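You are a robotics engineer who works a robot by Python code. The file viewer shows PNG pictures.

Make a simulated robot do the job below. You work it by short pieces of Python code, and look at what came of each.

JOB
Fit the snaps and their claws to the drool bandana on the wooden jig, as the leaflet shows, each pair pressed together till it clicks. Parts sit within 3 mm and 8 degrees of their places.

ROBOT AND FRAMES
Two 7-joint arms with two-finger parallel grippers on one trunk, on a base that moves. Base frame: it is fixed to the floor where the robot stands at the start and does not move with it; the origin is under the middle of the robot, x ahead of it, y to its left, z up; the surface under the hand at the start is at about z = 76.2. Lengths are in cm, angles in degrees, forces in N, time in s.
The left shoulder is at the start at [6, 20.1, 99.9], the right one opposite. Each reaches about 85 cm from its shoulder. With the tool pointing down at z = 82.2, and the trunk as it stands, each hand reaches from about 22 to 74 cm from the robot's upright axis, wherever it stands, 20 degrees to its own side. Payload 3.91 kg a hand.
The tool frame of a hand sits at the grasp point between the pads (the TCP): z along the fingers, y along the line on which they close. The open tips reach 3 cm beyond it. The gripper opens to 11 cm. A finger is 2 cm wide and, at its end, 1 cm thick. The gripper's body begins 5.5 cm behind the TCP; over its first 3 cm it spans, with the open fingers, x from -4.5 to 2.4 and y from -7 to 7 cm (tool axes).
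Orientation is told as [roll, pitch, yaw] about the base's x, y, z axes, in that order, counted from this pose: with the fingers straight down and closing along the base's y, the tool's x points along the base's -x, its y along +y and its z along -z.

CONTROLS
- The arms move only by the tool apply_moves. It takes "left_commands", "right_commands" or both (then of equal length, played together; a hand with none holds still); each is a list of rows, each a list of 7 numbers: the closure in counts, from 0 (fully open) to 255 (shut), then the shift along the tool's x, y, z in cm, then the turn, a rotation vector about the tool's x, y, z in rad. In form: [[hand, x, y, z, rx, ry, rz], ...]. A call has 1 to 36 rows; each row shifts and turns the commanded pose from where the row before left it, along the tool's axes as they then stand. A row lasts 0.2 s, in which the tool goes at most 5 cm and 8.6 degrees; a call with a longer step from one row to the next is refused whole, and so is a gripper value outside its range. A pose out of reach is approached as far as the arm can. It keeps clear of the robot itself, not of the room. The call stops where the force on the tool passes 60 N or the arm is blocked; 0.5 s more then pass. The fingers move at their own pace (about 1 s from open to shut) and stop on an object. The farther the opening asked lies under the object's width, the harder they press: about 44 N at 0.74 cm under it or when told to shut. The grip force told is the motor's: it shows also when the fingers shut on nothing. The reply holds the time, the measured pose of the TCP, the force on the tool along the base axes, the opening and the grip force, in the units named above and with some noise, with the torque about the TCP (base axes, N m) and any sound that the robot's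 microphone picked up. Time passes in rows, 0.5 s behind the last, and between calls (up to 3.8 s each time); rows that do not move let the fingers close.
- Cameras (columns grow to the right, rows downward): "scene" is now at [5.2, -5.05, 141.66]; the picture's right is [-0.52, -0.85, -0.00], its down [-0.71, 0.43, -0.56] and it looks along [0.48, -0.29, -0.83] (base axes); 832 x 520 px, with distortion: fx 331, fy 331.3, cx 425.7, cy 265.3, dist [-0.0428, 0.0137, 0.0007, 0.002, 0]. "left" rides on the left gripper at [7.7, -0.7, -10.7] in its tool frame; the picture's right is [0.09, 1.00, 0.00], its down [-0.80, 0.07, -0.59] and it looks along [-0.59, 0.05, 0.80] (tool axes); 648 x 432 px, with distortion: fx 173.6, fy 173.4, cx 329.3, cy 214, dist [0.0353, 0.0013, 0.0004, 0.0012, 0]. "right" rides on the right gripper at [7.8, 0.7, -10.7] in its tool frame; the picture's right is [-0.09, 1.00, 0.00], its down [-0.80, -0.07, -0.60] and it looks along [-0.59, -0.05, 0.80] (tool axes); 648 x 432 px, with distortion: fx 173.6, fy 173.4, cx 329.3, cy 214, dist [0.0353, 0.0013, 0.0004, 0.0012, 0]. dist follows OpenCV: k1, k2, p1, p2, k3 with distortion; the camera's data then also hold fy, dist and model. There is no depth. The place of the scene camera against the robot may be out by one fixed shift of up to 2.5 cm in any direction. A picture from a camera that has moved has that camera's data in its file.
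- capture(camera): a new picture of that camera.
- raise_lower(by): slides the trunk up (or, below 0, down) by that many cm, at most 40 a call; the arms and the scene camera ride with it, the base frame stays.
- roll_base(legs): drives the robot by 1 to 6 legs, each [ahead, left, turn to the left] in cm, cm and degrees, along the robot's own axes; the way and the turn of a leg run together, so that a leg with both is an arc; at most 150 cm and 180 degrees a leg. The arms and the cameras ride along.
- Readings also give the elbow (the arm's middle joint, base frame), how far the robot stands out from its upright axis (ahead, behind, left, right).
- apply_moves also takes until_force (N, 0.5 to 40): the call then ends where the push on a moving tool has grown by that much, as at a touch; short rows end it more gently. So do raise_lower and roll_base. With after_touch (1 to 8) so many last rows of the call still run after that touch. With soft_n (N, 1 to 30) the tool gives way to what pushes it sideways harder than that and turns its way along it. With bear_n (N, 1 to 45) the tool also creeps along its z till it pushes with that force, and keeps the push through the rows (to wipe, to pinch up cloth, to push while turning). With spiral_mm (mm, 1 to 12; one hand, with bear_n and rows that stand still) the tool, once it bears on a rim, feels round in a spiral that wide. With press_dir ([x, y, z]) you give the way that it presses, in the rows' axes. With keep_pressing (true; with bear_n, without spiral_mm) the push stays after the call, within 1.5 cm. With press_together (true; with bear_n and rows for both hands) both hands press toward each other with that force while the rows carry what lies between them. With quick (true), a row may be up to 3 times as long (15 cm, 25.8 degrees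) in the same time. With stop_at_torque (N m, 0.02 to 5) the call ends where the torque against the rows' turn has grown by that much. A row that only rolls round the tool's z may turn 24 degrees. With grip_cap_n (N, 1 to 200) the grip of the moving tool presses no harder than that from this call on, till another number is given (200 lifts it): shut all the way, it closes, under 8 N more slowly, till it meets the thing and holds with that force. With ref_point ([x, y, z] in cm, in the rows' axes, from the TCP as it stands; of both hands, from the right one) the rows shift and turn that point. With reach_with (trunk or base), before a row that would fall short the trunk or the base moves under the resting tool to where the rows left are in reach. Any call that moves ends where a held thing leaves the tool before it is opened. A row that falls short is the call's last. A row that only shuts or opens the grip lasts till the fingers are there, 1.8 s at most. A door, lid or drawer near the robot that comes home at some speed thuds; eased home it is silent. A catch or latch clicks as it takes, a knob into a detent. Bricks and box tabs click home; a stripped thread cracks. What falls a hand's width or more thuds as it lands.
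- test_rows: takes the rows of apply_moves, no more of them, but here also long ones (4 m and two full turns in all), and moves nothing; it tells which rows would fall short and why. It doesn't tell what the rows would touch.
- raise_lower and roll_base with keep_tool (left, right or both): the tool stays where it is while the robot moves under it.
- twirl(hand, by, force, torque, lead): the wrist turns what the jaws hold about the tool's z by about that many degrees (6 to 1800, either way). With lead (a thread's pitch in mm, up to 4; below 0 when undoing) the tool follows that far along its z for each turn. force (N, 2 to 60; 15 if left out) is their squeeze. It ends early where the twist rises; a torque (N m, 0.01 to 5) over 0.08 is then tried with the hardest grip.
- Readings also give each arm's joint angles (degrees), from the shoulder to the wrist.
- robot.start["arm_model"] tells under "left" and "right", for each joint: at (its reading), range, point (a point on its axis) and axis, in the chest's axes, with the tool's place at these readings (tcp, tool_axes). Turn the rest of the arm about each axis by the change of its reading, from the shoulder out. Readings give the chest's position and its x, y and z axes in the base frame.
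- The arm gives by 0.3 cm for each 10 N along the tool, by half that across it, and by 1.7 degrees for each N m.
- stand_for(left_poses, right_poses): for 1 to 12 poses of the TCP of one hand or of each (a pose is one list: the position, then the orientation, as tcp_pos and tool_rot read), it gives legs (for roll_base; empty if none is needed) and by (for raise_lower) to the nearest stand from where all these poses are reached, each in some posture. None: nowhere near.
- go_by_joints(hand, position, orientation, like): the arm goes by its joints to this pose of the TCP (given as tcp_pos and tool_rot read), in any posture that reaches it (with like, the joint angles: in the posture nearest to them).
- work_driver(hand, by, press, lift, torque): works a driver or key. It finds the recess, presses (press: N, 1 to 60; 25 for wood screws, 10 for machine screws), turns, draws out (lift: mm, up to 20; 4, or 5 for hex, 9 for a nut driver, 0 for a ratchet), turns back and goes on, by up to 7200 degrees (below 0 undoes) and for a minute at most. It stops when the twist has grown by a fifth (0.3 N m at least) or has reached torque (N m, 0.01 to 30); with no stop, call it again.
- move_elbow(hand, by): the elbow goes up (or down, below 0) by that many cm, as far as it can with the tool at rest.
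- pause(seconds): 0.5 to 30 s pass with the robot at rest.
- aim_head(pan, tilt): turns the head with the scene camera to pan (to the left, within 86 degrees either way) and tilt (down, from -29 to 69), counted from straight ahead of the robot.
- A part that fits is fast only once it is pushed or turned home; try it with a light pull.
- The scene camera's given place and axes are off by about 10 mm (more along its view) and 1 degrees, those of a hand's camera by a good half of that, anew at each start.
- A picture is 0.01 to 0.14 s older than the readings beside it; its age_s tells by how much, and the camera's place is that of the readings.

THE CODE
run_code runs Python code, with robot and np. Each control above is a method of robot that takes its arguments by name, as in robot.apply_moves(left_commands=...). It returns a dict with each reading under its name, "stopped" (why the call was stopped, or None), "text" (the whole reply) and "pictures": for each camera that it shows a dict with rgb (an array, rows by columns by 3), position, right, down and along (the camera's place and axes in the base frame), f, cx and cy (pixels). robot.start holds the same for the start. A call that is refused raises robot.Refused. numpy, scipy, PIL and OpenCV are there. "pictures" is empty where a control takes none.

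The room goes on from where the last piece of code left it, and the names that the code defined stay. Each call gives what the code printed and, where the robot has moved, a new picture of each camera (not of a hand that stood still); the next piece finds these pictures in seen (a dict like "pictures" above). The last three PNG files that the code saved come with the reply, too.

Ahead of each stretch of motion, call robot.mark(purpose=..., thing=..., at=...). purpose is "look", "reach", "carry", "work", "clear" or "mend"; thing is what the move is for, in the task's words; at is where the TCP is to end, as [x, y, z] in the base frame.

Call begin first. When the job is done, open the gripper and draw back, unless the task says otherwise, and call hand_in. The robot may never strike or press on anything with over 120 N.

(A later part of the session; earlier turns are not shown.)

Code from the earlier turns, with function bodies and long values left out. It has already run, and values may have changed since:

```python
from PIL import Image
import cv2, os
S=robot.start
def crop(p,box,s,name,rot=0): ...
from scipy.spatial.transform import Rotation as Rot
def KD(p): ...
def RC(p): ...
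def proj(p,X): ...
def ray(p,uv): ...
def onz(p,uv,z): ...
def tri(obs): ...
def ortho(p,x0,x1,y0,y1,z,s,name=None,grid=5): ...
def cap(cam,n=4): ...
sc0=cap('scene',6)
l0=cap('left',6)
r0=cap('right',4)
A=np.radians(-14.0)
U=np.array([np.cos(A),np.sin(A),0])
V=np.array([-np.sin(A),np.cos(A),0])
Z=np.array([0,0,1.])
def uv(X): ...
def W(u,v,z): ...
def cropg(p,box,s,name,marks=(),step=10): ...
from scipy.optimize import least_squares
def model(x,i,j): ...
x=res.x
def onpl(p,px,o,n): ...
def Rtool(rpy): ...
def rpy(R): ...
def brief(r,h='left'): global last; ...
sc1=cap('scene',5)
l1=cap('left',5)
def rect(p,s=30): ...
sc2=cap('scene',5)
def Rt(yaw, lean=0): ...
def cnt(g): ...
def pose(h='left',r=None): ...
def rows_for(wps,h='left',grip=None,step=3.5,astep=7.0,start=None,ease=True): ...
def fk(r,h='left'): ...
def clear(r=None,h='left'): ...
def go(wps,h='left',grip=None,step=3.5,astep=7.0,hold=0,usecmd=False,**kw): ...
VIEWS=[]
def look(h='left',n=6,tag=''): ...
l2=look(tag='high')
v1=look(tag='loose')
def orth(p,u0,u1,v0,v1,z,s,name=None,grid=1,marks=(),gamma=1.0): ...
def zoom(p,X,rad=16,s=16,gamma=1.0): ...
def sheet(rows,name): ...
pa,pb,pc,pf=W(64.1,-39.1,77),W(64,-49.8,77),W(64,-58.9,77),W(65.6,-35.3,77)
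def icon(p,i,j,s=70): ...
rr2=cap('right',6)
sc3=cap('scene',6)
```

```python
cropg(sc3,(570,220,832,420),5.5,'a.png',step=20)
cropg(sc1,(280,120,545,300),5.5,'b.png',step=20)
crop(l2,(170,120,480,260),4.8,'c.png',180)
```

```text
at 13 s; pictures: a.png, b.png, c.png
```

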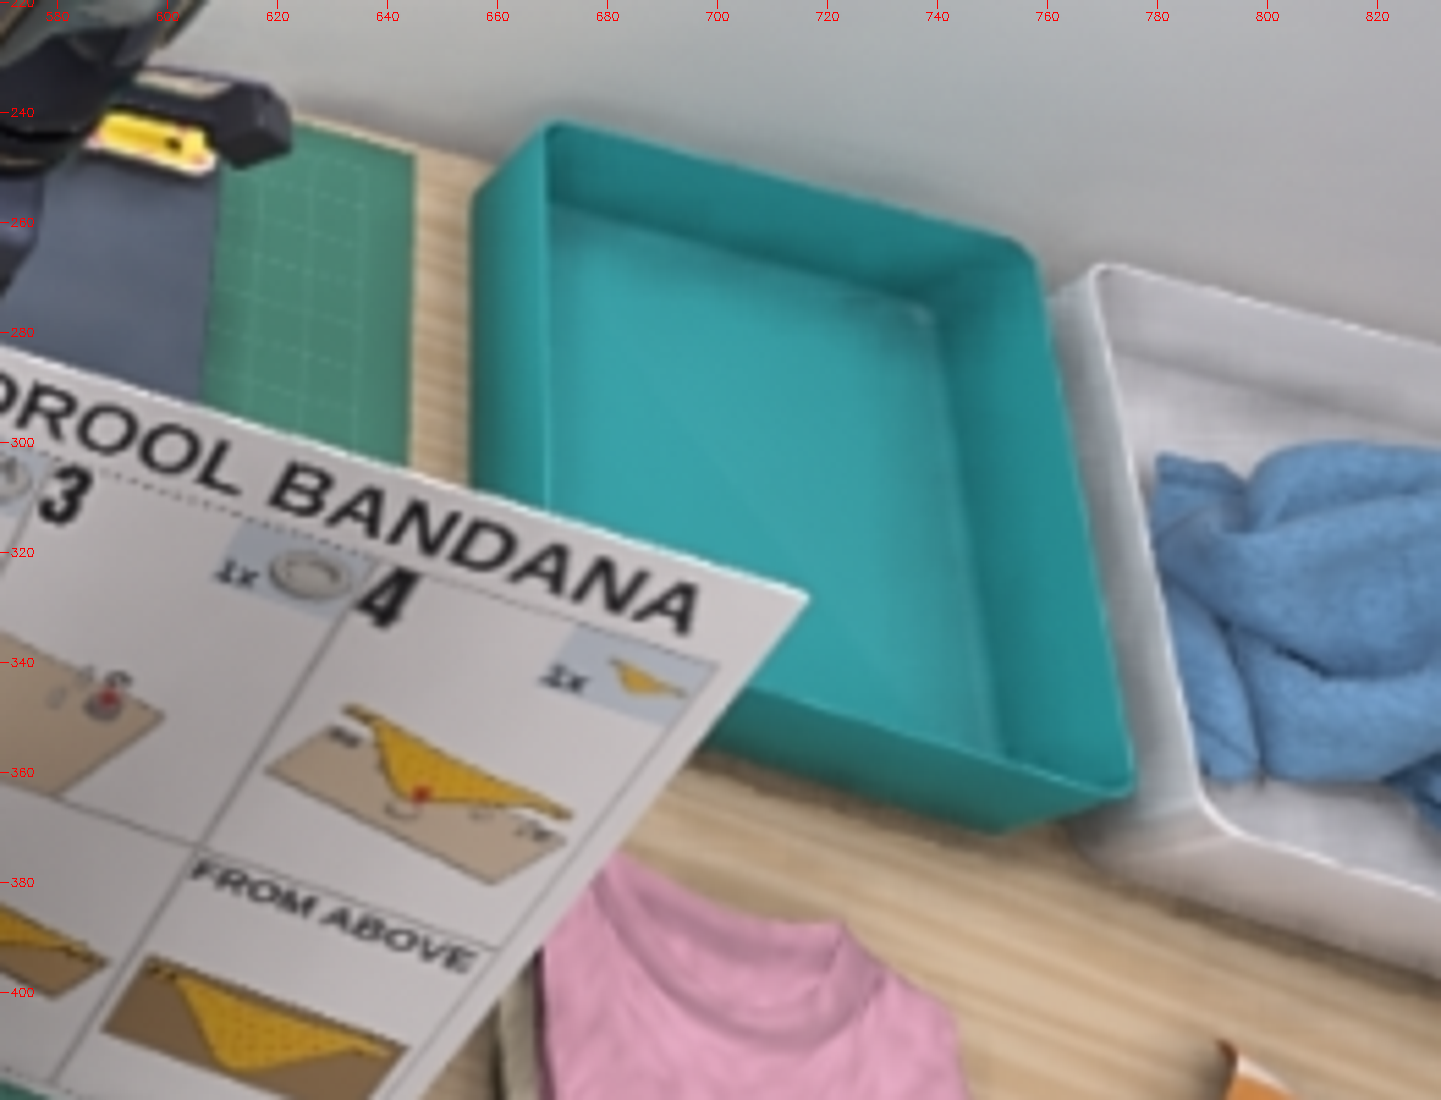

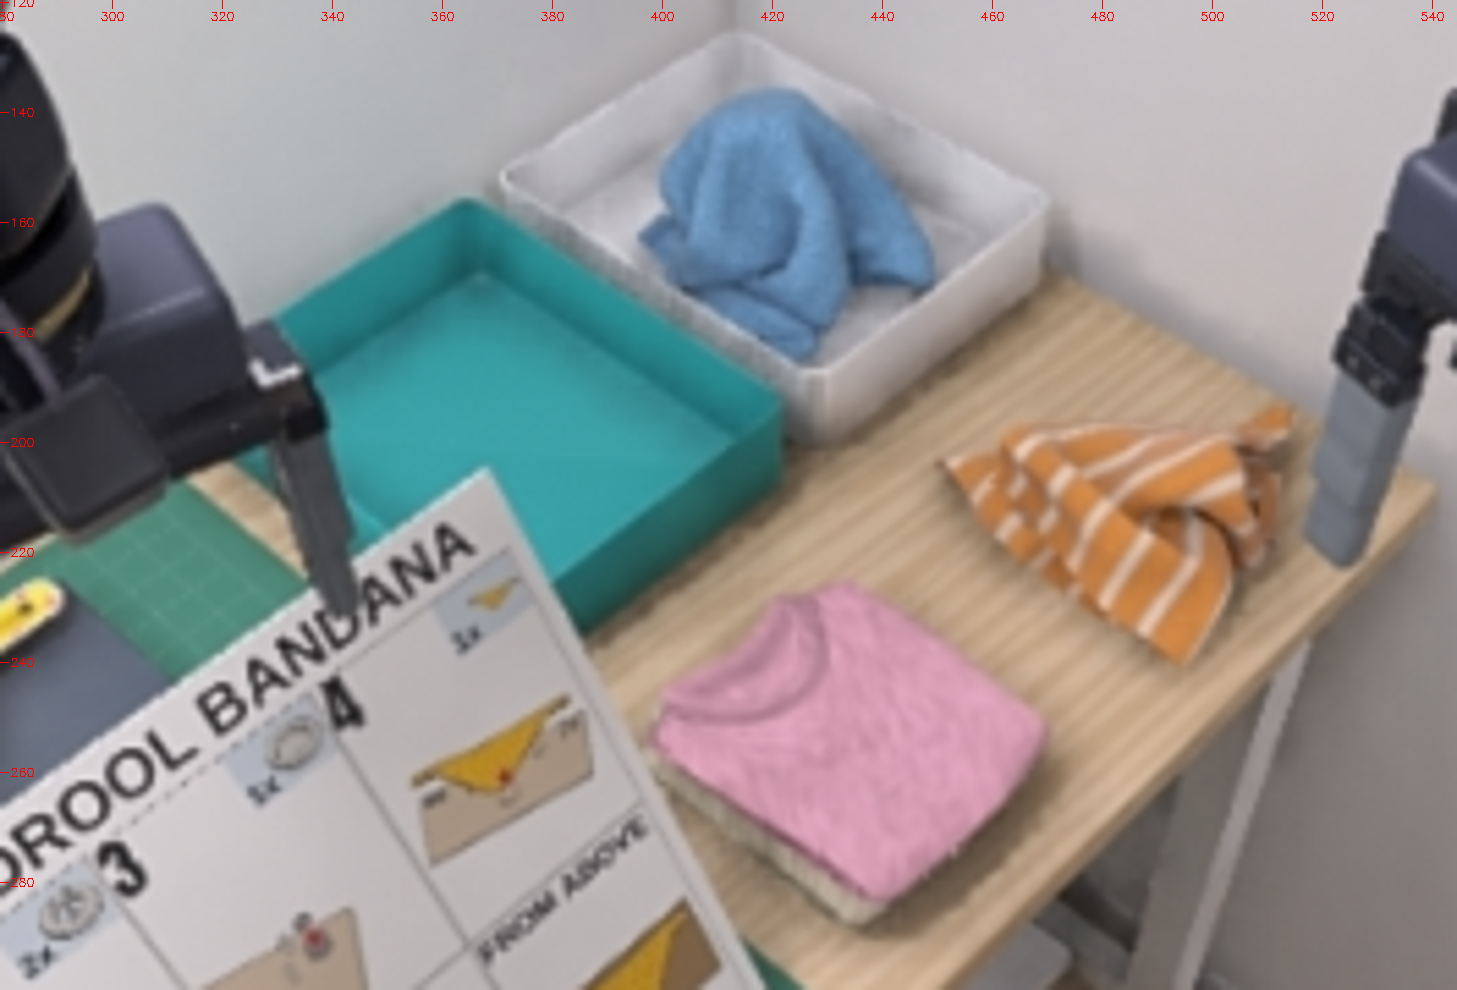

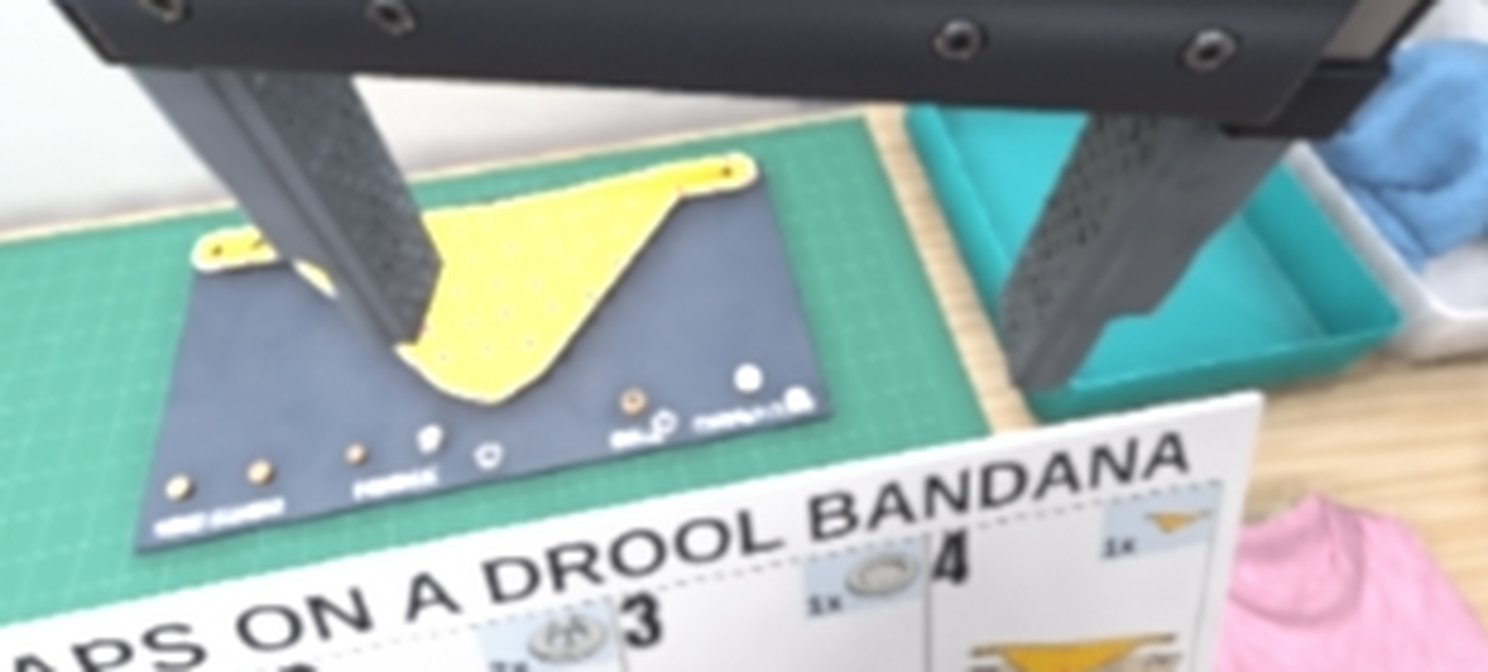

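```python
robot.mark(purpose='reach',thing='first ring claw',at=list(W(64,-49.8,82.5)))
r=go([(W(64,-49.8,82.5),Rt(41))],grip=cnt(2.6),usecmd=True)
v2=look(tag='overB')
orth(v2,59,69,-63,-46,76.7,85,'a.png')
sheet([[zoom(v2,X,20,12,g) for X in (pa,pb,pc)] for g in (1,3)],'b.png')
cropg(v2,(270,130,400,250),9,'c.png')
```

```text
t 14.9 stop None | uvz [ 63.86 -49.7   82.52] rot [0.1, 0.0, 40.9] F [0.0, 0.3, -0.6] T [0.01, 0.02, 0.04] gap 2.62 grip 0.0 
  elbow [ 45.92 -36.29 125.14] q [-26.4, 77.2, -19.1, 65.2, -0.1, 45.6, 92.1] chest [0.79, -36.2, 113.05] base [0.66, -35.93, -30.2]
  extra {"left joints allow a turn about the tool's z of": [290.0, -100.0]}
  rows 8 err uvz [-0.14  0.1   0.02] ang [ 0.08  0.07 -0.1 ]
  axis-to-leaflet {'upper': 22.0, 'fore': 10.2, 'hand': 13.3} shoulder [ 20.84 -17.15 113.07]
  view 2 mount [  7.86  -0.75 -10.61]
at 15 s; pictures: scene, left, a.png, b.png, c.png
```

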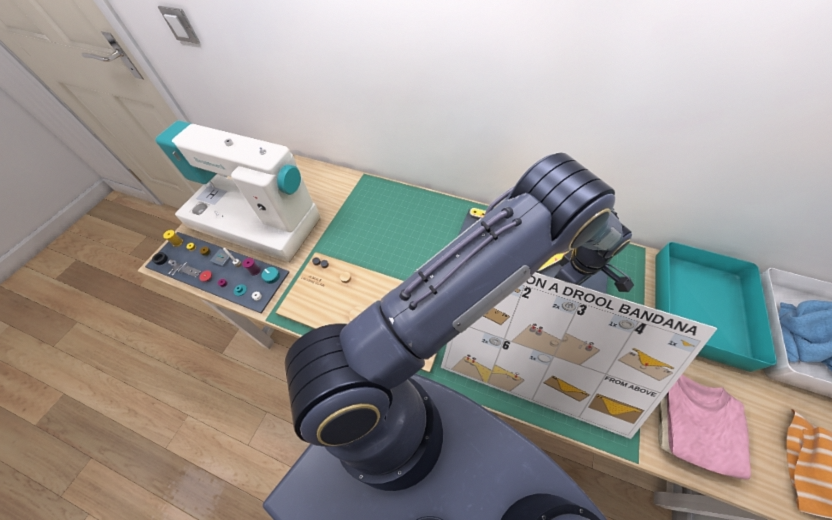

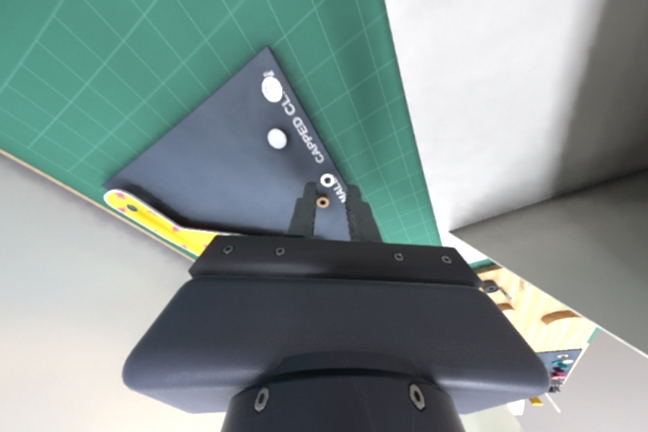

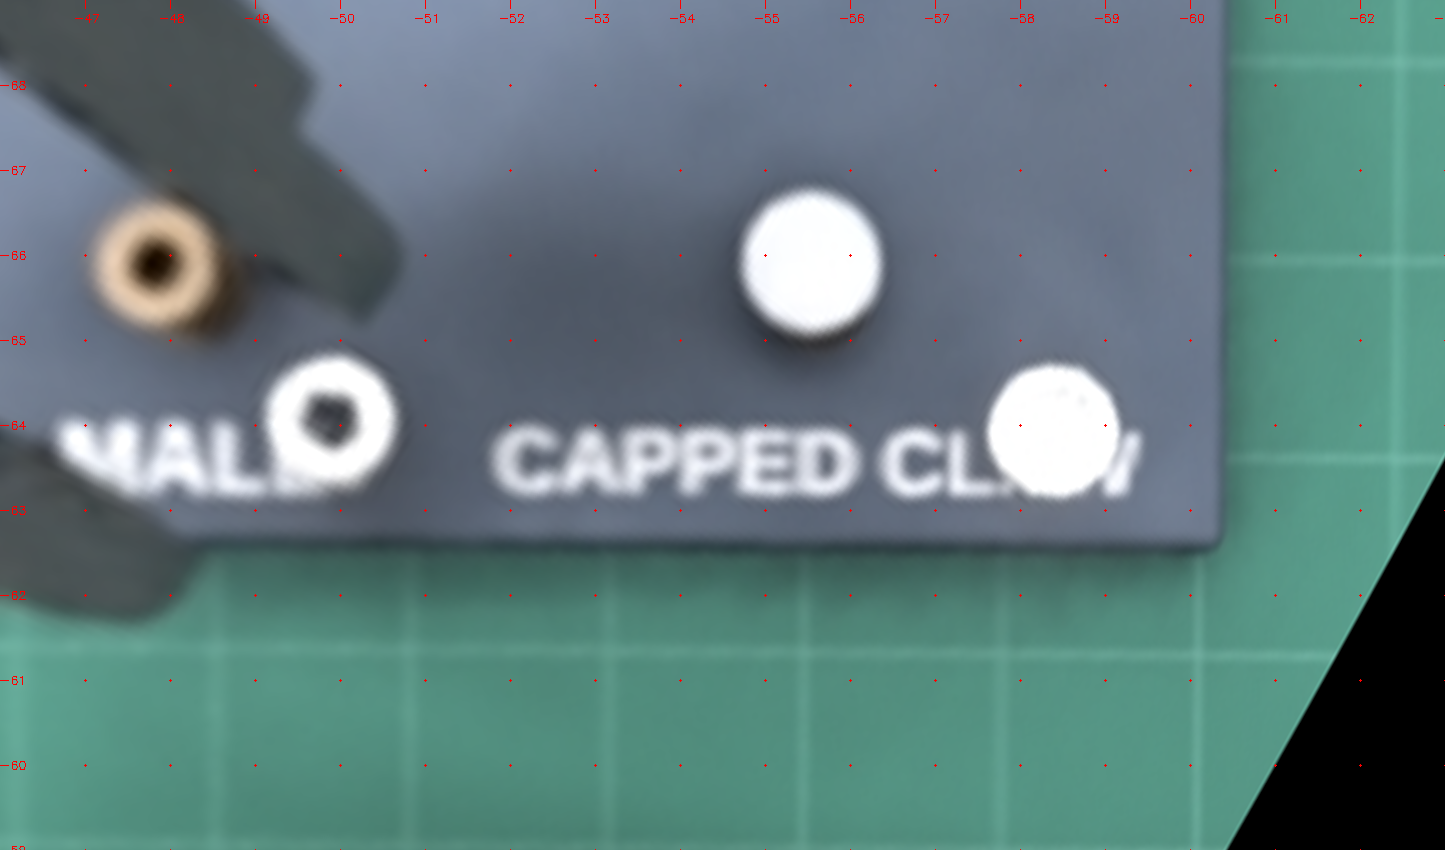

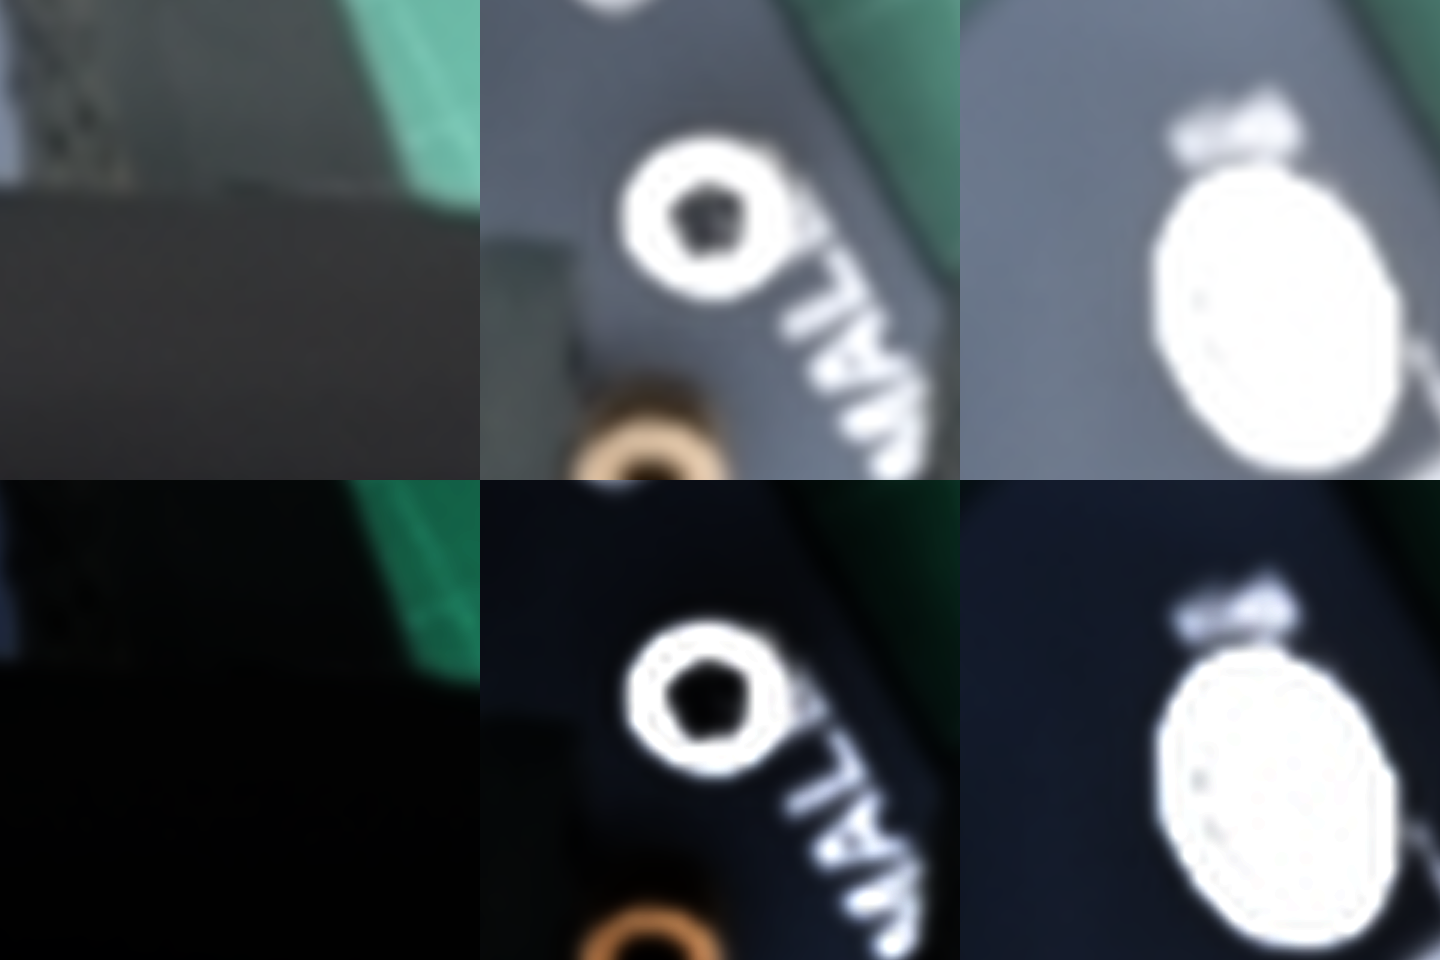

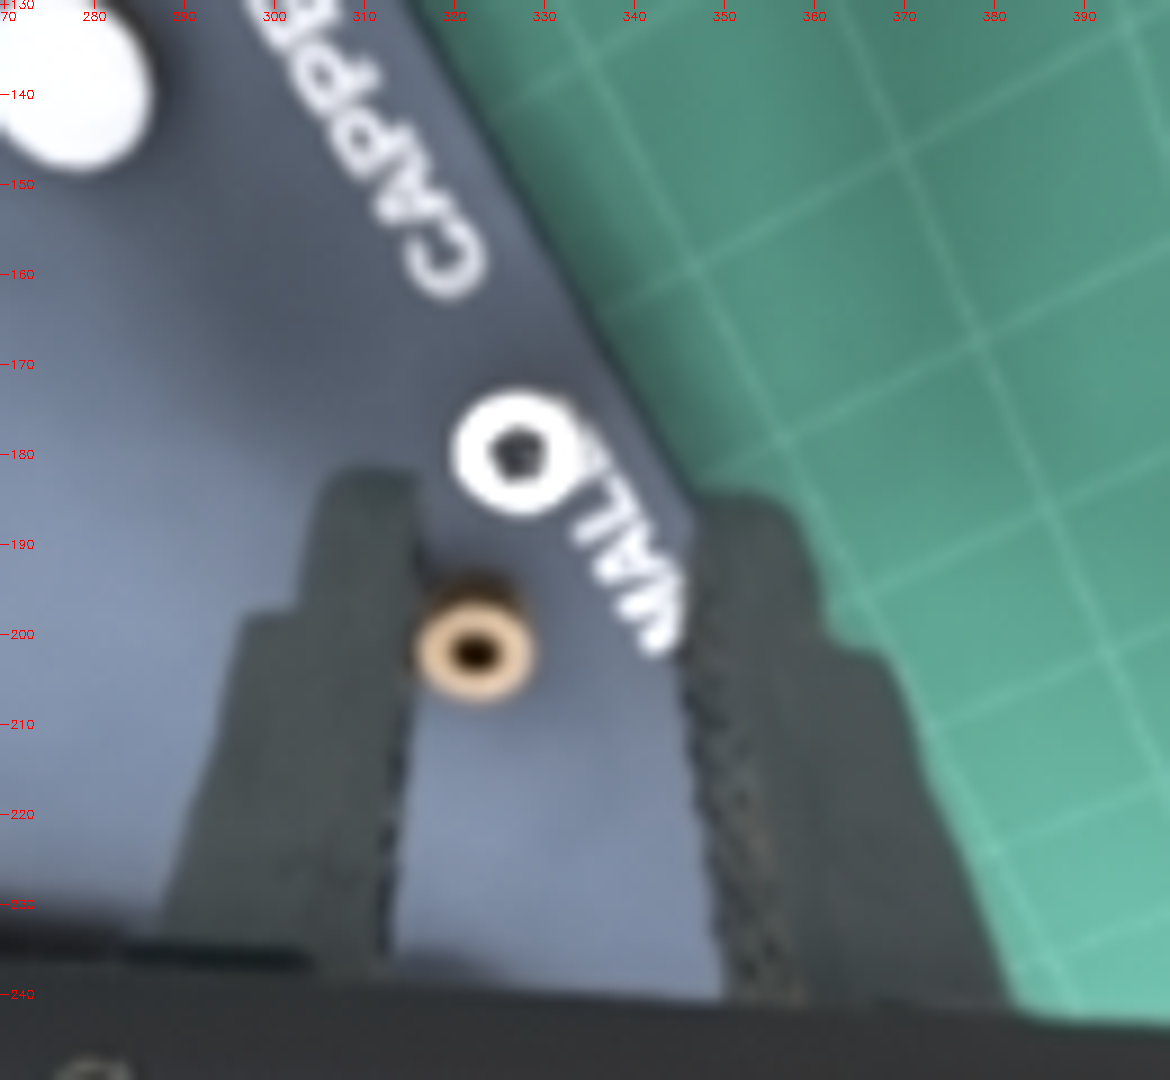

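```python
cropg(l1,(240,165,420,225),8,'a.png'); 
im1=cropg(l0,(240,165,420,225),8,None); im2=cropg(l2,(240,165,420,225),8,None); im0=cropg(l1,(240,165,420,225),8,None)
Image.fromarray(np.vstack([im0,im1,im2])).save('a.png')
orth(v2,52,90,-74,-44,76.3,30,'b.png',grid=5)
for v in VIEWS: print(np.round(RC(v)@v['R'],4).tolist())
```

```text
[[0.0906, 0.9959, -0.0011], [-0.8008, 0.0723, -0.5947], [-0.5921, 0.0548, 0.804]]
[[0.0909, 0.9959, -0.0005], [-0.8024, 0.073, -0.5923], [-0.5899, 0.0542, 0.8056]]
[[0.0877, 0.9961, 0.0001], [-0.8, 0.0705, -0.5959], [-0.5936, 0.0521, 0.8031]]
at 15 s; pictures: a.png, b.png
```

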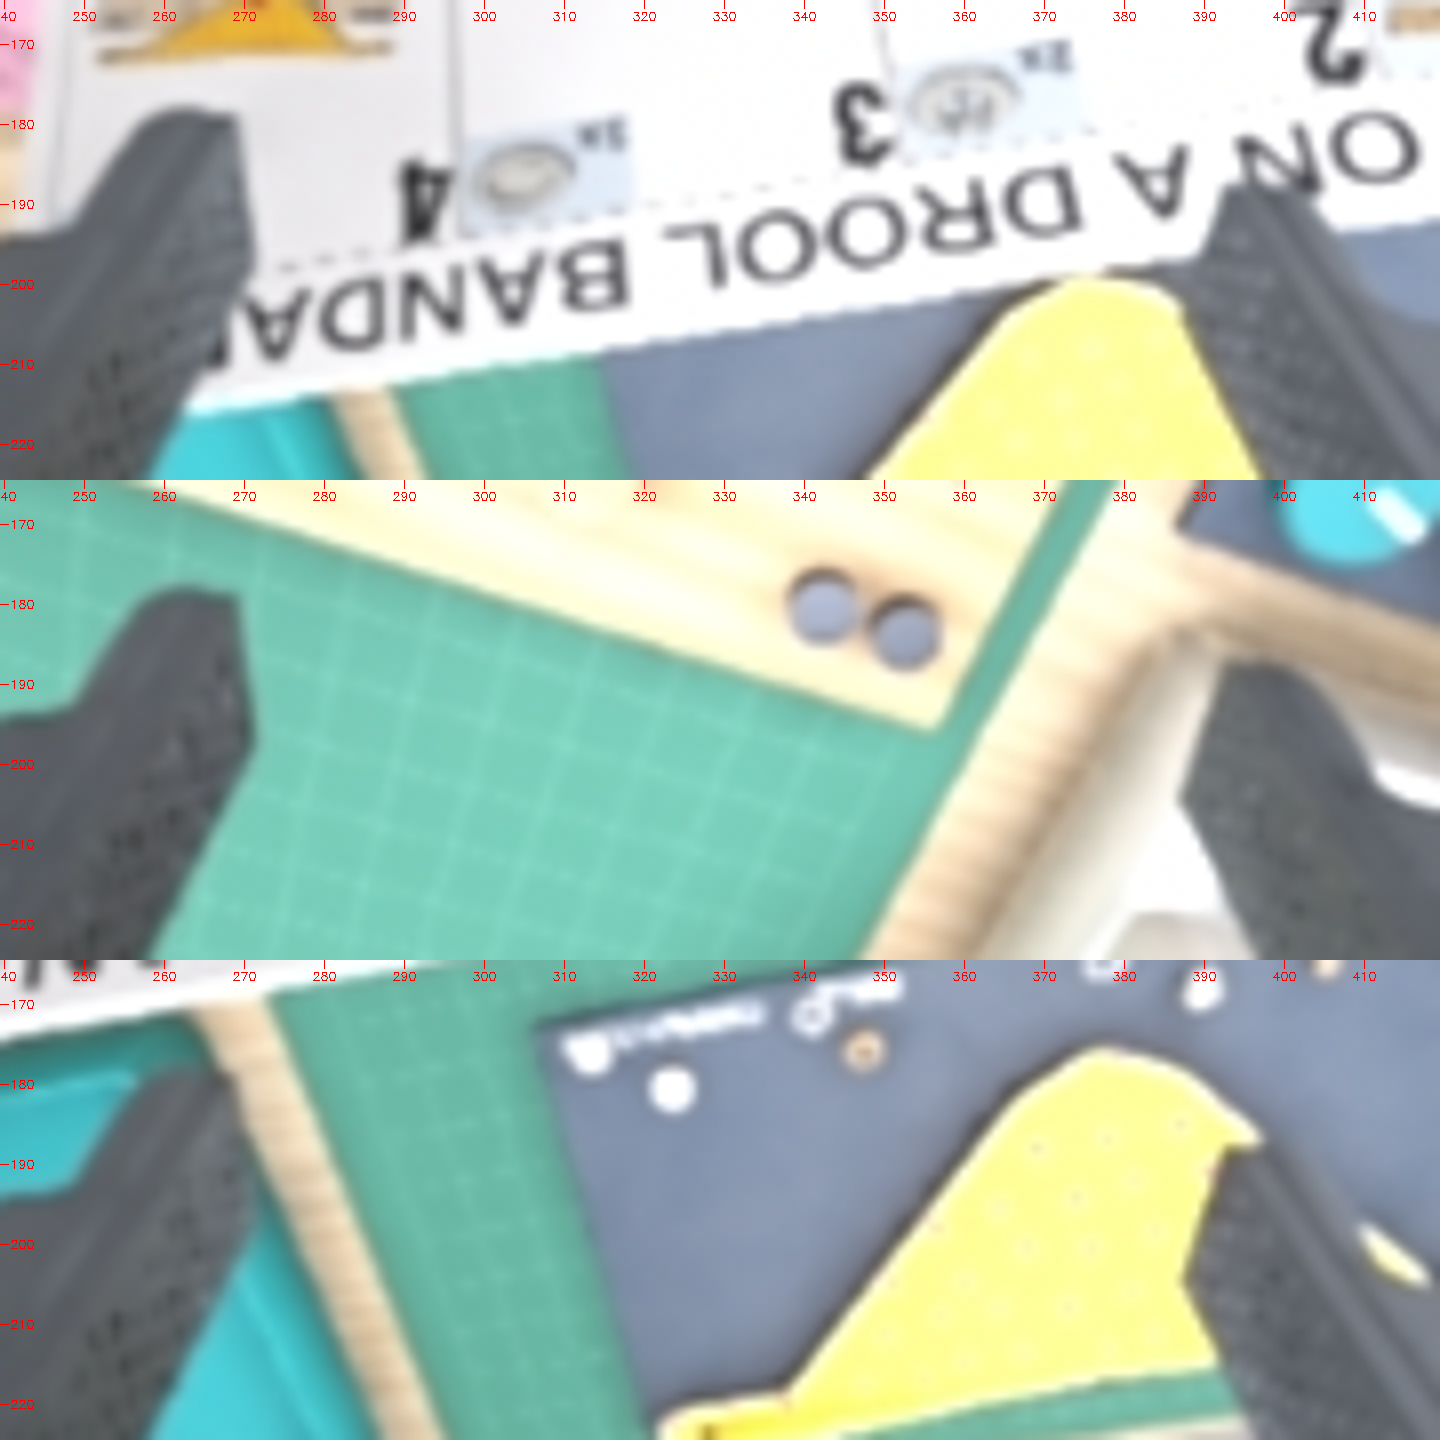

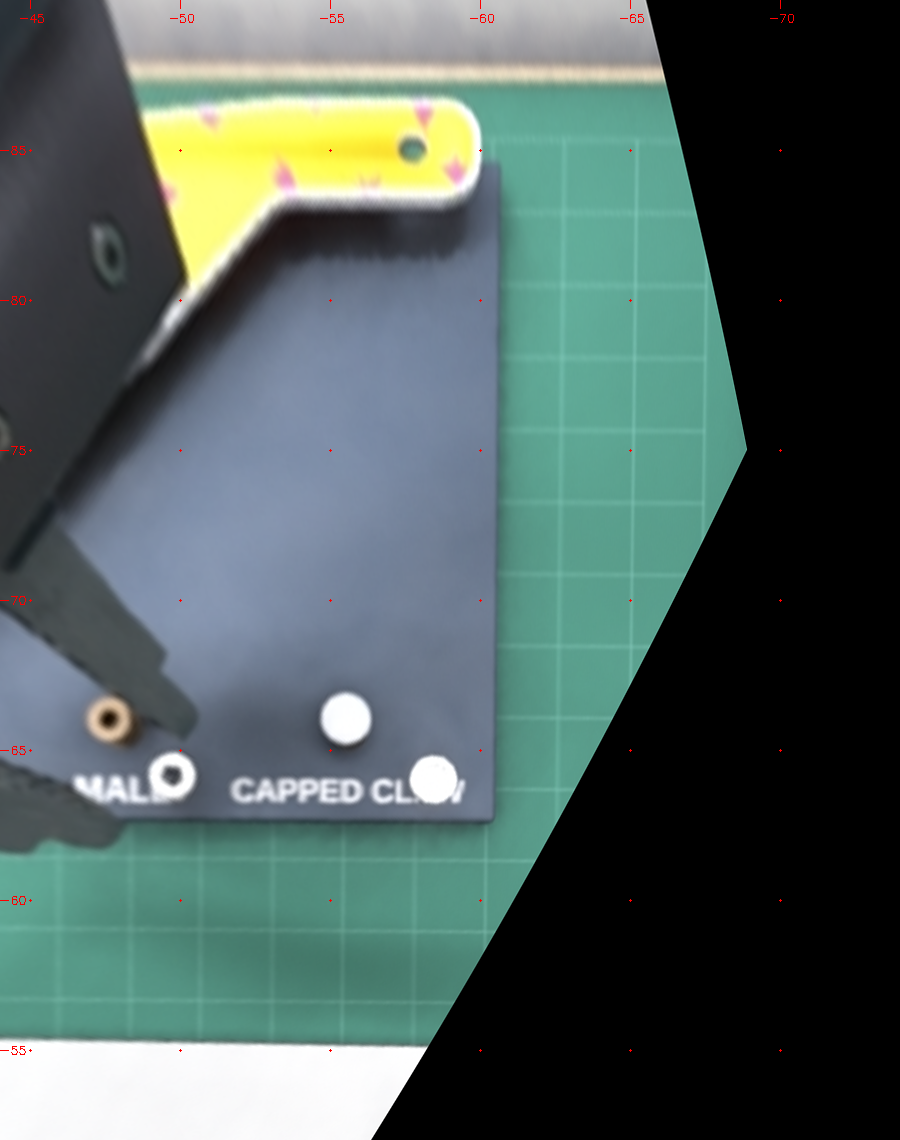

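```python
from scipy.ndimage import map_coordinates, gaussian_filter1d
def samp(p,X,order=1):
    q=proj(p,X); ok=(q[...,0]>2)&(q[...,0]<p['rgb'].shape[1]-3)&(q[...,1]>2)&(q[...,1]<p['rgb'].shape[0]-3)
    q=q.astype(np.float32).reshape(-1,q.shape[-2],2)
    return cv2.remap(p['rgb'].astype(np.float32),q[...,0],q[...,1],cv2.INTER_CUBIC).reshape(ok.shape+(3,)),ok
G=dict(u0=61.4,v0=-55.4,su=2.4,sv=2.4,yaw=0.0,z=76.3)
def gax(G): a=A+G['yaw']; return np.array([np.cos(a),np.sin(a),0]),np.array([-np.sin(a),np.cos(a),0]),W(G['u0'],G['v0'],G['z'])
def gridobs(p,G,rng=0.9):
    gu,gv,o=gax(G); out=[]; t=np.linspace(-rng,rng,61); l=np.linspace(-.45,.45,13)
    for ax in (0,1):
        for k in range(-12,11):
            for j in range(-5,31):
                c=o+gu*G['su']*(k+(0.5 if ax else 0))+gv*G['sv']*(j+(0 if ax else 0.5))
                n_,e_=(gv,gu) if ax else (gu,gv)
                pp=proj(p,np.array([c,c+.1*n_,c+.1*e_]))
                if pp.min()<0 or pp[0,0]>p['rgb'].shape[1] or pp[0,1]>p['rgb'].shape[0]: continue
                e2=pp[2]-pp[0]; e2/=np.linalg.norm(e2); d=pp[1]-pp[0]; ppc=abs(d[0]*e2[1]-d[1]*e2[0])*10
                if ppc<3: continue
                im,ok=samp(p,c+t[:,None,None]*n_+l[None,:,None]*e_)
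                if not ok.all(): continue
                if not ((im[...,1]>im[...,0]+28)&(im[...,1]>im[...,2]+7)).all(): continue
                pr=im.mean((1,2)); pr=pr-np.polyval(np.polyfit(t,pr,1),t); pr=gaussian_filter1d(pr,2); i=int(np.argmax(pr))
                if i<6 or i>54 or pr[i]<2.0: continue
                dt=t[i]+(t[1]-t[0])*0.5*(pr[i-1]-pr[i+1])/(pr[i-1]-2*pr[i]+pr[i+1])
                X=c+dt*n_; dc=RC(p)@(X-p['position'])
                out.append([ax,j if ax else k,*(dc/np.linalg.norm(dc)),ppc,dt,uv(c)[0],uv(c)[1]])
    return np.array(out)
l0['tcp'],l0['R']=pose('left',S); l0['gap']=10.99
for v in (l0,l2,v1,v2):
    o=gridobs(v,G); v['gobs']=o
    for ax in (0,1):
        m=o[o[:,0]==ax]; 
        if len(m): print(ax,len(m),[(round(float(m[m[:,1]==k,7+ax].mean())),round(float(np.median(m[m[:,1]==k,6])),2)) for k in np.unique(m[:,1])])
```

```text
0 16 [(42, 0.2), (45, 0.28), (47, 0.34), (49, 0.4), (52, 0.48), (54, 0.5), (57, 0.59), (59, 0.63)]
1 75 [(-22, -0.73), (-19, -0.68), (-17, -0.4), (-15, -0.61), (-12, -0.53), (-10, -0.41), (-7, -0.36), (-3, -0.32), (0, -0.24), (2, -0.17), (5, -0.12), (7, -0.14), (9, -0.09), (12, 0.01), (14, 0.09), (17, 0.02)]
0 96 [(35, -0.46), (57, 0.24), (59, 0.25), (61, 0.11), (64, 0.23), (66, 0.39), (69, 0.37), (71, 0.32)]
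1 15 [(-63, -0.37), (-17, 0.37), (-12, 0.57), (-10, 0.6), (-7, 0.59), (-5, 0.56)]
0 22 [(57, 0.21), (59, 0.19), (61, 0.17)]
1 14 [(-55, 0.23), (-53, 0.2), (-51, 0.22), (-48, 0.18), (-46, 0.2), (-43, 0.16), (-41, 0.2), (-39, 0.15)]
0 47 [(57, 0.1), (59, 0.05), (61, -0.01), (64, -0.1), (66, -0.11), (69, -0.13), (71, -0.13), (73, -0.14), (76, -0.13), (78, -0.12), (81, -0.1), (83, -0.08), (85, -0.04)]
1 37 [(-67, -0.07), (-65, -0.12), (-63, -0.08), (-58, 0.01), (-55, -0.01), (-53, -0.06), (-51, -0.07), (-48, -0.14), (-46, -0.14), (-43, -0.2), (-41, -0.21), (-39, -0.26), (-36, -0.31)]
at 15 s; pictures: none, as the robot has not moved
```

```python
MP=np.array([7.7,-0.68,-10.7]); MR=np.array([[0.0885,0.9961,0],[-0.8012,0.0712,-0.594],[-0.5917,0.0526,0.8045]]); MR=Rot.from_matrix(MR).as_matrix()
def camtool(v):
    Rc=Rot.from_matrix(RC(v)).as_matrix(); R=Rc.T@MR; return v['position']-R@MP,R
def mk(v,p,R,m):
    q=dict(v); Rc=Rot.from_rotvec(m[3:6]).as_matrix()@MR@R.T; q['position']=p+R@(MP+m[:3]); q['right'],q['down'],q['along']=Rc; q['P']=p; q['Q']=R; return q
TIPS=[(10.99,-1,1,(269.0,178.7)),(10.99,1,1,(392.3,187.1)),(10.99,-1,-1,(271.6,197.8)),(10.99,1,-1,(386.8,204.3)),(2.62,-1,1,(316.1,182)),(2.62,1,1,(346.8,184.2))]
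def ba(views,src='cam',sp=0.1,sr=0.12,verbose=True):
    def un(x):
        g=dict(u0=x[6],v0=x[7],su=x[8],sv=x[9],yaw=x[10],z=x[11]); return x[:6],g,x[12:15],x[15:].reshape(-1,6)
    base=[(camtool(v) if src=='cam' else (v['tcp'],v['R'])) for v in views]
    def f(x):
        m,g,fg,dv=un(x); gu,gv,o=gax(g); res=[m[:3]/0.5,np.degrees(m[3:])/0.6,[(g['z']-76.3)/0.3,(fg[0]-1)/0.1,fg[1]/0.08,(fg[2]-3)/0.05],(dv[:,:3]/sp).ravel(),(np.degrees(dv[:,3:])/sr).ravel()]
        q=mk(views[0],np.zeros(3),np.eye(3),m)
        for gp,sy,sx,px in TIPS: res.append((proj(q,[sx*fg[0],sy*(gp/2+fg[1]),fg[2]])-px)/0.4)
        for v,(p,R),d in zip(views,base,dv):
            q=mk(v,p+d[:3],Rot.from_rotvec(d[3:]).as_matrix()@R,m); ob=v['gobs']
            if not len(ob): continue
            D=ob[:,2:5]@RC(q); X=q['position']+D*((g['z']-q['position'][2])/D[:,2])[:,None]-o
            res.append(np.where(ob[:,0]==0,X@gu-ob[:,1]*g['su'],X@gv-ob[:,1]*g['sv'])*ob[:,5]/0.3)
        return np.concatenate(res)
    x0=np.r_[np.zeros(6),G['u0'],G['v0'],G['su'],G['sv'],G['yaw'],G['z'],1,0,3,np.zeros(6*len(views))]
    s=least_squares(f,x0,loss='soft_l1',f_scale=1.5,x_scale='jac'); m,g,fg,dv=un(s.x)
    print(src,'cost',round(s.cost,1),len(s.fun),'m',m[:3],np.degrees(m[3:]),{k:round(float(a),4) for k,a in g.items()},fg)
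    if verbose:
        for d in dv: print('   ',uv(d[:3]),np.degrees(d[3:]))
    return m,g,fg,dv
ob0=l0['gobs'].copy()
for off in (0,1):
    l0['gobs']=ob0.copy(); l0['gobs'][ob0[:,0]==1,1]+=off
    for src in ('cam','tcp'): ba([l0,l2,v1,v2],src)
```

```text
cam cost 106.1 368 m [ 0.22 -0.24 -0.43] [ 0.05 -0.22 -0.39] {'u0': 61.3391, 'v0': -55.6412, 'su': 2.4419, 'sv': 2.4383, 'yaw': -0.0086, 'z': 76.5623} [0.95 0.04 3.01]
    [-0.07  0.88 -0.27] [ 0.03 -0.16  0.07]
    [ 0.08 -0.08 -0.33] [-0.21 -0.05 -0.01]
    [-0.19 -0.19  0.16] [-0.06  0.06 -0.02]
    [-0.04  0.03  0.29] [-0.11  0.15  0.14]
tcp cost 101.1 368 m [ 0.24 -0.24 -0.4 ] [ 0.16 -0.21 -0.39] {'u0': 61.3703, 'v0': -55.6323, 'su': 2.4319, 'sv': 2.4279, 'yaw': -0.009, 'z': 76.661} [0.95 0.03 3.01]
    [-0.    0.61 -0.19] [-0.   -0.13 -0.01]
    [ 0.09 -0.06 -0.46] [-0.16 -0.06  0.09]
    [-0.19 -0.03  0.13] [-0.05  0.07  0.01]
    [-0.02 -0.12  0.26] [-0.1   0.14  0.08]
cam cost 148.8 368 m [ 0.19 -0.29 -0.4 ] [ 0.07 -0.42 -0.12] {'u0': 61.3672, 'v0': -55.6327, 'su': 2.4369, 'sv': 2.4333, 'yaw': -0.0024, 'z': 76.5795} [0.94 0.02 3.01]
    [-0.43  3.08 -0.31] [ 0.02 -0.19  0.09]
    [ 0.07 -0.11 -0.38] [-0.23 -0.04  0.  ]
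    [-0.23 -0.19  0.17] [-0.06  0.06 -0.01]
    [-0.06  0.03  0.31] [-0.12  0.16  0.16]
tcp cost 143.5 368 m [ 0.2  -0.29 -0.35] [ 0.18 -0.41 -0.12] {'u0': 61.3946, 'v0': -55.6211, 'su': 2.4251, 'sv': 2.4211, 'yaw': -0.0029, 'z': 76.6916} [0.94 0.02 3.01]
    [-0.34  2.76 -0.23] [-0.01 -0.15  0.01]
    [ 0.09 -0.09 -0.53] [-0.19 -0.06  0.09]
    [-0.25 -0.04  0.15] [-0.05  0.07  0.01]
    [-0.05 -0.12  0.29] [-0.12  0.15  0.1 ]
at 15 s; pictures: none, as the robot has not moved
```

```python
m,g,fg,dv=ba([v1,v2],'tcp'); m,g,fg,dv=ba([v1,v2],'cam')
def fix(v,d=np.zeros(6),src='cam'):
    p,R=camtool(v) if src=='cam' else (v['tcp'],v['R']); return mk(v,p+d[:3],Rot.from_rotvec(d[3:]).as_matrix()@R,m)
c1,c2=fix(v1,dv[0]),fix(v2,dv[1])
def patch(p,u0,u1,v0,v1,z,s=40): return orth(p,u0,u1,v0,v1,z,s,grid=0).astype(np.float32).mean(2)
def match(pa_,pb_,box,z,s=40,mg=0.6):
    a=patch(pa_,*box,z,s); b=patch(pb_,box[0]-mg,box[1]+mg,box[2]-mg,box[3]+mg,z,s)
    c=cv2.matchTemplate(b,a,cv2.TM_CCOEFF_NORMED); i,j=np.unravel_index(c.argmax(),c.shape)
    sub=lambda a,b,c:0.5*(a-c)/(a-2*b+c)
    du=-(i+sub(*c[i-1:i+2,j])-mg*s)/s; dv_=-(j+sub(*c[i,j-1:j+2])-mg*s)/s
    X=W((box[0]+box[1])/2,(box[2]+box[3])/2,z); Y,e=tri([(pa_,proj(pa_,X)),(pb_,proj(pb_,X+W(du,dv_,0)))]); return uv(Y),e,round(float(c.max()),2)
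print('CAPPED',match(c1,c2,(63,64.3,-55,-51.4),76.6)); print('MAL',match(c1,c2,(63.1,64.3,-48.9,-47.6),76.6))
def circ(p,u,v,z,r0,r1,sign=-1,ang=(0,360),ch=None,it=3,rfix=None,thr=None):
    c=np.array([u,v],float)
    for _ in range(it):
        th=np.radians(np.arange(ang[0],ang[1],5)) if len(ang)==2 else np.radians(ang); rs=np.arange(r0,r1,0.01)
        X=(c[0]+np.cos(th)[:,None]*rs)[...,None]*U+(c[1]+np.sin(th)[:,None]*rs)[...,None]*V+z*Z
        im,ok=samp(p,X); im=im.mean(2) if ch is None else im@np.array(ch,float)
        gr=sign*gaussian_filter1d(im,3,axis=1,order=1); rr=rs[gr.argmax(1)]; w=gr.max(1); w=np.clip(w/np.percentile(w,70),0,1)
        pts=c+np.c_[np.cos(th),np.sin(th)]*rr[:,None]
        s=least_squares(lambda x:(np.linalg.norm(pts-x[:2],axis=1)-(rfix or x[2]))*w,[*c,np.median(rr)],loss='cauchy',f_scale=0.02); c=s.x[:2]
    return np.r_[c,rfix or s.x[2]],float(np.median(np.abs(s.fun)))
for nm,u,v in [('B',64,-49.85),('peg',65.7,-48),('cap',65.7,-55.6)]:
    ob=[]
    for c in (c1,c2):
        k,e=circ(c,u,v,77,0.5,1.0); print(nm,k,round(e,3)); ob.append((c,proj(c,W(k[0],k[1],77))))
    X,e=tri(ob); print('   ->',uv(X),e)
for c in (c1,c2):
    k,e=circ(c,64,-49.85,77,0.5,1.0); print('hole',circ(c,k[0],k[1],77,0.1,0.55,1), uv(c['position']),uv(c['P']))
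print('C',circ(c2,63.8,-58.5,77,0.5,1.0))
```

```text
tcp cost 16.7 154 m [ 0.24 -0.17 -0.53] [-0.08  0.1  -0.83] {'u0': 61.3628, 'v0': -55.5922, 'su': 2.46, 'sv': 2.4546, 'yaw': -0.0199, 'z': 76.3434} [0.96 0.06 3.01]
    [-0.04  0.07 -0.04] [-0.01  0.   -0.01]
    [ 0.04 -0.07  0.04] [ 0.01 -0.   -0.  ]
cam cost 16.6 154 m [ 0.23 -0.17 -0.59] [-0.21  0.09 -0.82] {'u0': 61.3263, 'v0': -55.6106, 'su': 2.4786, 'sv': 2.4731, 'yaw': -0.0198, 'z': 76.1813} [0.96 0.07 3.  ]
    [-0.02 -0.07 -0.02] [-0.02  0.   -0.04]
    [0.02 0.07 0.04] [0.02 0.   0.04]
CAPPED (array([ 63.71, -53.2 ,  76.99]), [array([-0. , -0.1]), array([0., 0.])], 0.99)
MAL (array([ 63.76, -48.34,  76.99]), [array([-0. , -0.1]), array([0.1, 0. ])], 0.99)
B [ 63.95 -50.13   0.71] 0.018
B [ 64.1  -50.02   0.76] 0.009
   -> [ 64.   -50.19  77.4 ] [array([-0., -0.]), array([0., 0.])]
peg [ 65.6  -48.21   0.68] 0.009
peg [ 66.   -47.97   0.7 ] 0.014
   -> [ 65.66 -48.43  77.92] [array([-0.1, -0.2]), array([0.1, 0.1])]
cap [ 65.46 -56.04   0.82] 0.004
cap [ 65.92 -55.81   0.83] 0.009
   -> [ 65.52 -55.87  78.1 ] [array([-0. , -0.1]), array([0.1, 0. ])]
hole (array([ 63.94, -50.09,   0.35]), 0.01799581963049989) [ 66.69 -52.85  97.31] [ 65.85 -44.93  86.01]
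hole (array([ 64.11, -50.03,   0.33]), 0.009633436625132857) [ 60.   -56.8   93.75] [ 63.86 -49.79  82.48]
C (array([ 63.87, -58.68,   0.78]), 0.005249967754927584)
at 15 s; pictures: none, as the robot has not moved
```

```python
sheet([[orth(c,62.7,65.3,-51.6,-48.2,77.0,200,gamma=gm,grid=0.5) for c in (c1,c2)] for gm in (1,4)],'a.png')
q=np.round(proj(c1,W(64,-50.1,77))).astype(int); print(v1['rgb'][q[1]-10:q[1]+11,q[0]-9:q[0]+10,2])
q=np.round(proj(c2,W(64.1,-50.0,77))).astype(int); print(v2['rgb'][q[1]-9:q[1]+10,q[0]-9:q[0]+10,2])
sheet([[orth(c2,62.7,65.3,-60.2,-57.2,77.0,200,gamma=gm,grid=0.5) for gm in (1,12)]],'b.png')
```

```text
[[120 119 118 119 118 117 117 117 116 116 115 115 117 119 120 124 128 130 133]
 [120 119 119 118 118 116 113 113 118 120 120 122 119 114 116 121 126 128 131]
 [119 118 117 117 114 112 117 142 182 196 197 196 176 141 119 115 121 126 130]
 [119 117 115 113 113 135 173 222 255 255 255 255 254 220 167 125 116 124 128]
 [118 116 112 110 139 202 248 255 255 255 255 255 255 255 243 166 119 121 128]
 [116 112 107 118 178 247 255 255 255 255 255 255 255 255 255 220 141 119 125]
 [114 109 107 134 199 251 255 255 255 255 242 221 226 253 255 253 177 121 124]
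 [112 108 111 150 213 254 255 252 219 181 151 144 167 215 255 255 207 133 123]
 [112 107 118 165 230 255 250 185 129 101  93  97 125 179 244 255 229 148 125]
 [112 108 127 181 245 255 223 132  87  83  86  87 107 158 231 255 241 156 126]
 [112 108 128 189 250 255 200 109  82  89  89  86  99 152 232 255 239 155 126]
 [112 108 128 187 244 253 181  95  89 112 102  87 103 167 247 255 231 152 128]
 [112 111 131 179 231 250 186 105 107 145 122 109 147 211 255 255 224 148 130]
 [112 115 138 172 217 252 236 180 151 162 149 177 216 252 255 255 222 149 133]
 [112 114 130 156 191 246 255 253 228 204 210 249 255 255 255 255 214 148 135]
 [112 110 115 131 161 213 253 255 255 253 254 255 255 255 255 255 199 143 135]
 [111 110 108 110 132 173 219 250 255 255 255 255 255 255 255 249 185 137 137]
 [111 111 110 106 113 138 174 213 248 255 255 255 255 255 254 245 176 134 137]
 [111 111 111 110 108 115 134 164 201 232 251 254 251 250 252 231 164 135 137]
 [108 110 111 111 111 111 114 125 143 157 169 175 179 198 213 186 145 136 137]
 [107 109 110 112 112 113 116 118 121 123 125 125 135 179 211 170 136 137 138]]
[[107 106 105 103 102 100  98  95  95  94  93  93  94  95  95  97  98 101 100]
 [106 105 104 102 100  96  93  92  96  99  98  94  91  91  93  94  97 100 103]
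 [106 105 104 101  95  97 115 137 155 163 158 141 120 108 104  96  96  99 104]
 [106 106 103  99 112 156 202 234 248 252 248 232 199 171 148 117  97  97 103]
 [106 104 101 115 176 246 255 255 255 255 255 255 255 240 202 153 109  99 103]
 [106 103 107 163 246 255 255 255 255 255 255 255 255 255 246 190 136 117 109]
 [106 102 135 223 255 255 255 252 210 179 196 233 255 255 255 233 177 155 126]
 [107 104 170 255 255 255 244 171 118  99 104 131 208 255 255 254 213 193 156]
 [107 107 185 255 255 255 182 100  72  74  78  88 171 255 255 255 237 217 190]
 [108 109 186 255 255 255 177  94  69  75  93 107 175 255 255 255 241 220 222]
 [109 108 181 255 255 255 217 129  74  71  93 120 190 255 255 255 245 230 232]
 [111 109 163 253 255 255 252 173 101  92 112 143 220 255 255 255 244 221 202]
 [112 111 129 200 255 255 255 234 179 182 201 219 255 255 255 248 202 170 156]
 [114 113 113 144 212 255 255 255 255 255 255 255 255 255 249 188 144 125 127]
 [114 116 114 116 139 190 245 255 255 255 255 255 255 244 180 130 117 116 121]
 [112 114 114 113 109 122 157 193 227 243 245 234 195 157 123 113 118 131 154]
 [109 112 112 112 111 108 109 120 141 152 154 146 124 114 113 124 149 182 215]
 [107 110 109 109 109 108 108 109 111 114 114 115 116 117 119 149 204 235 243]
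 [102 104 103 103 104 103 105 108 111 113 114 116 118 118 121 159 217 227 207]]
at 15 s; pictures: a.png, b.png
```

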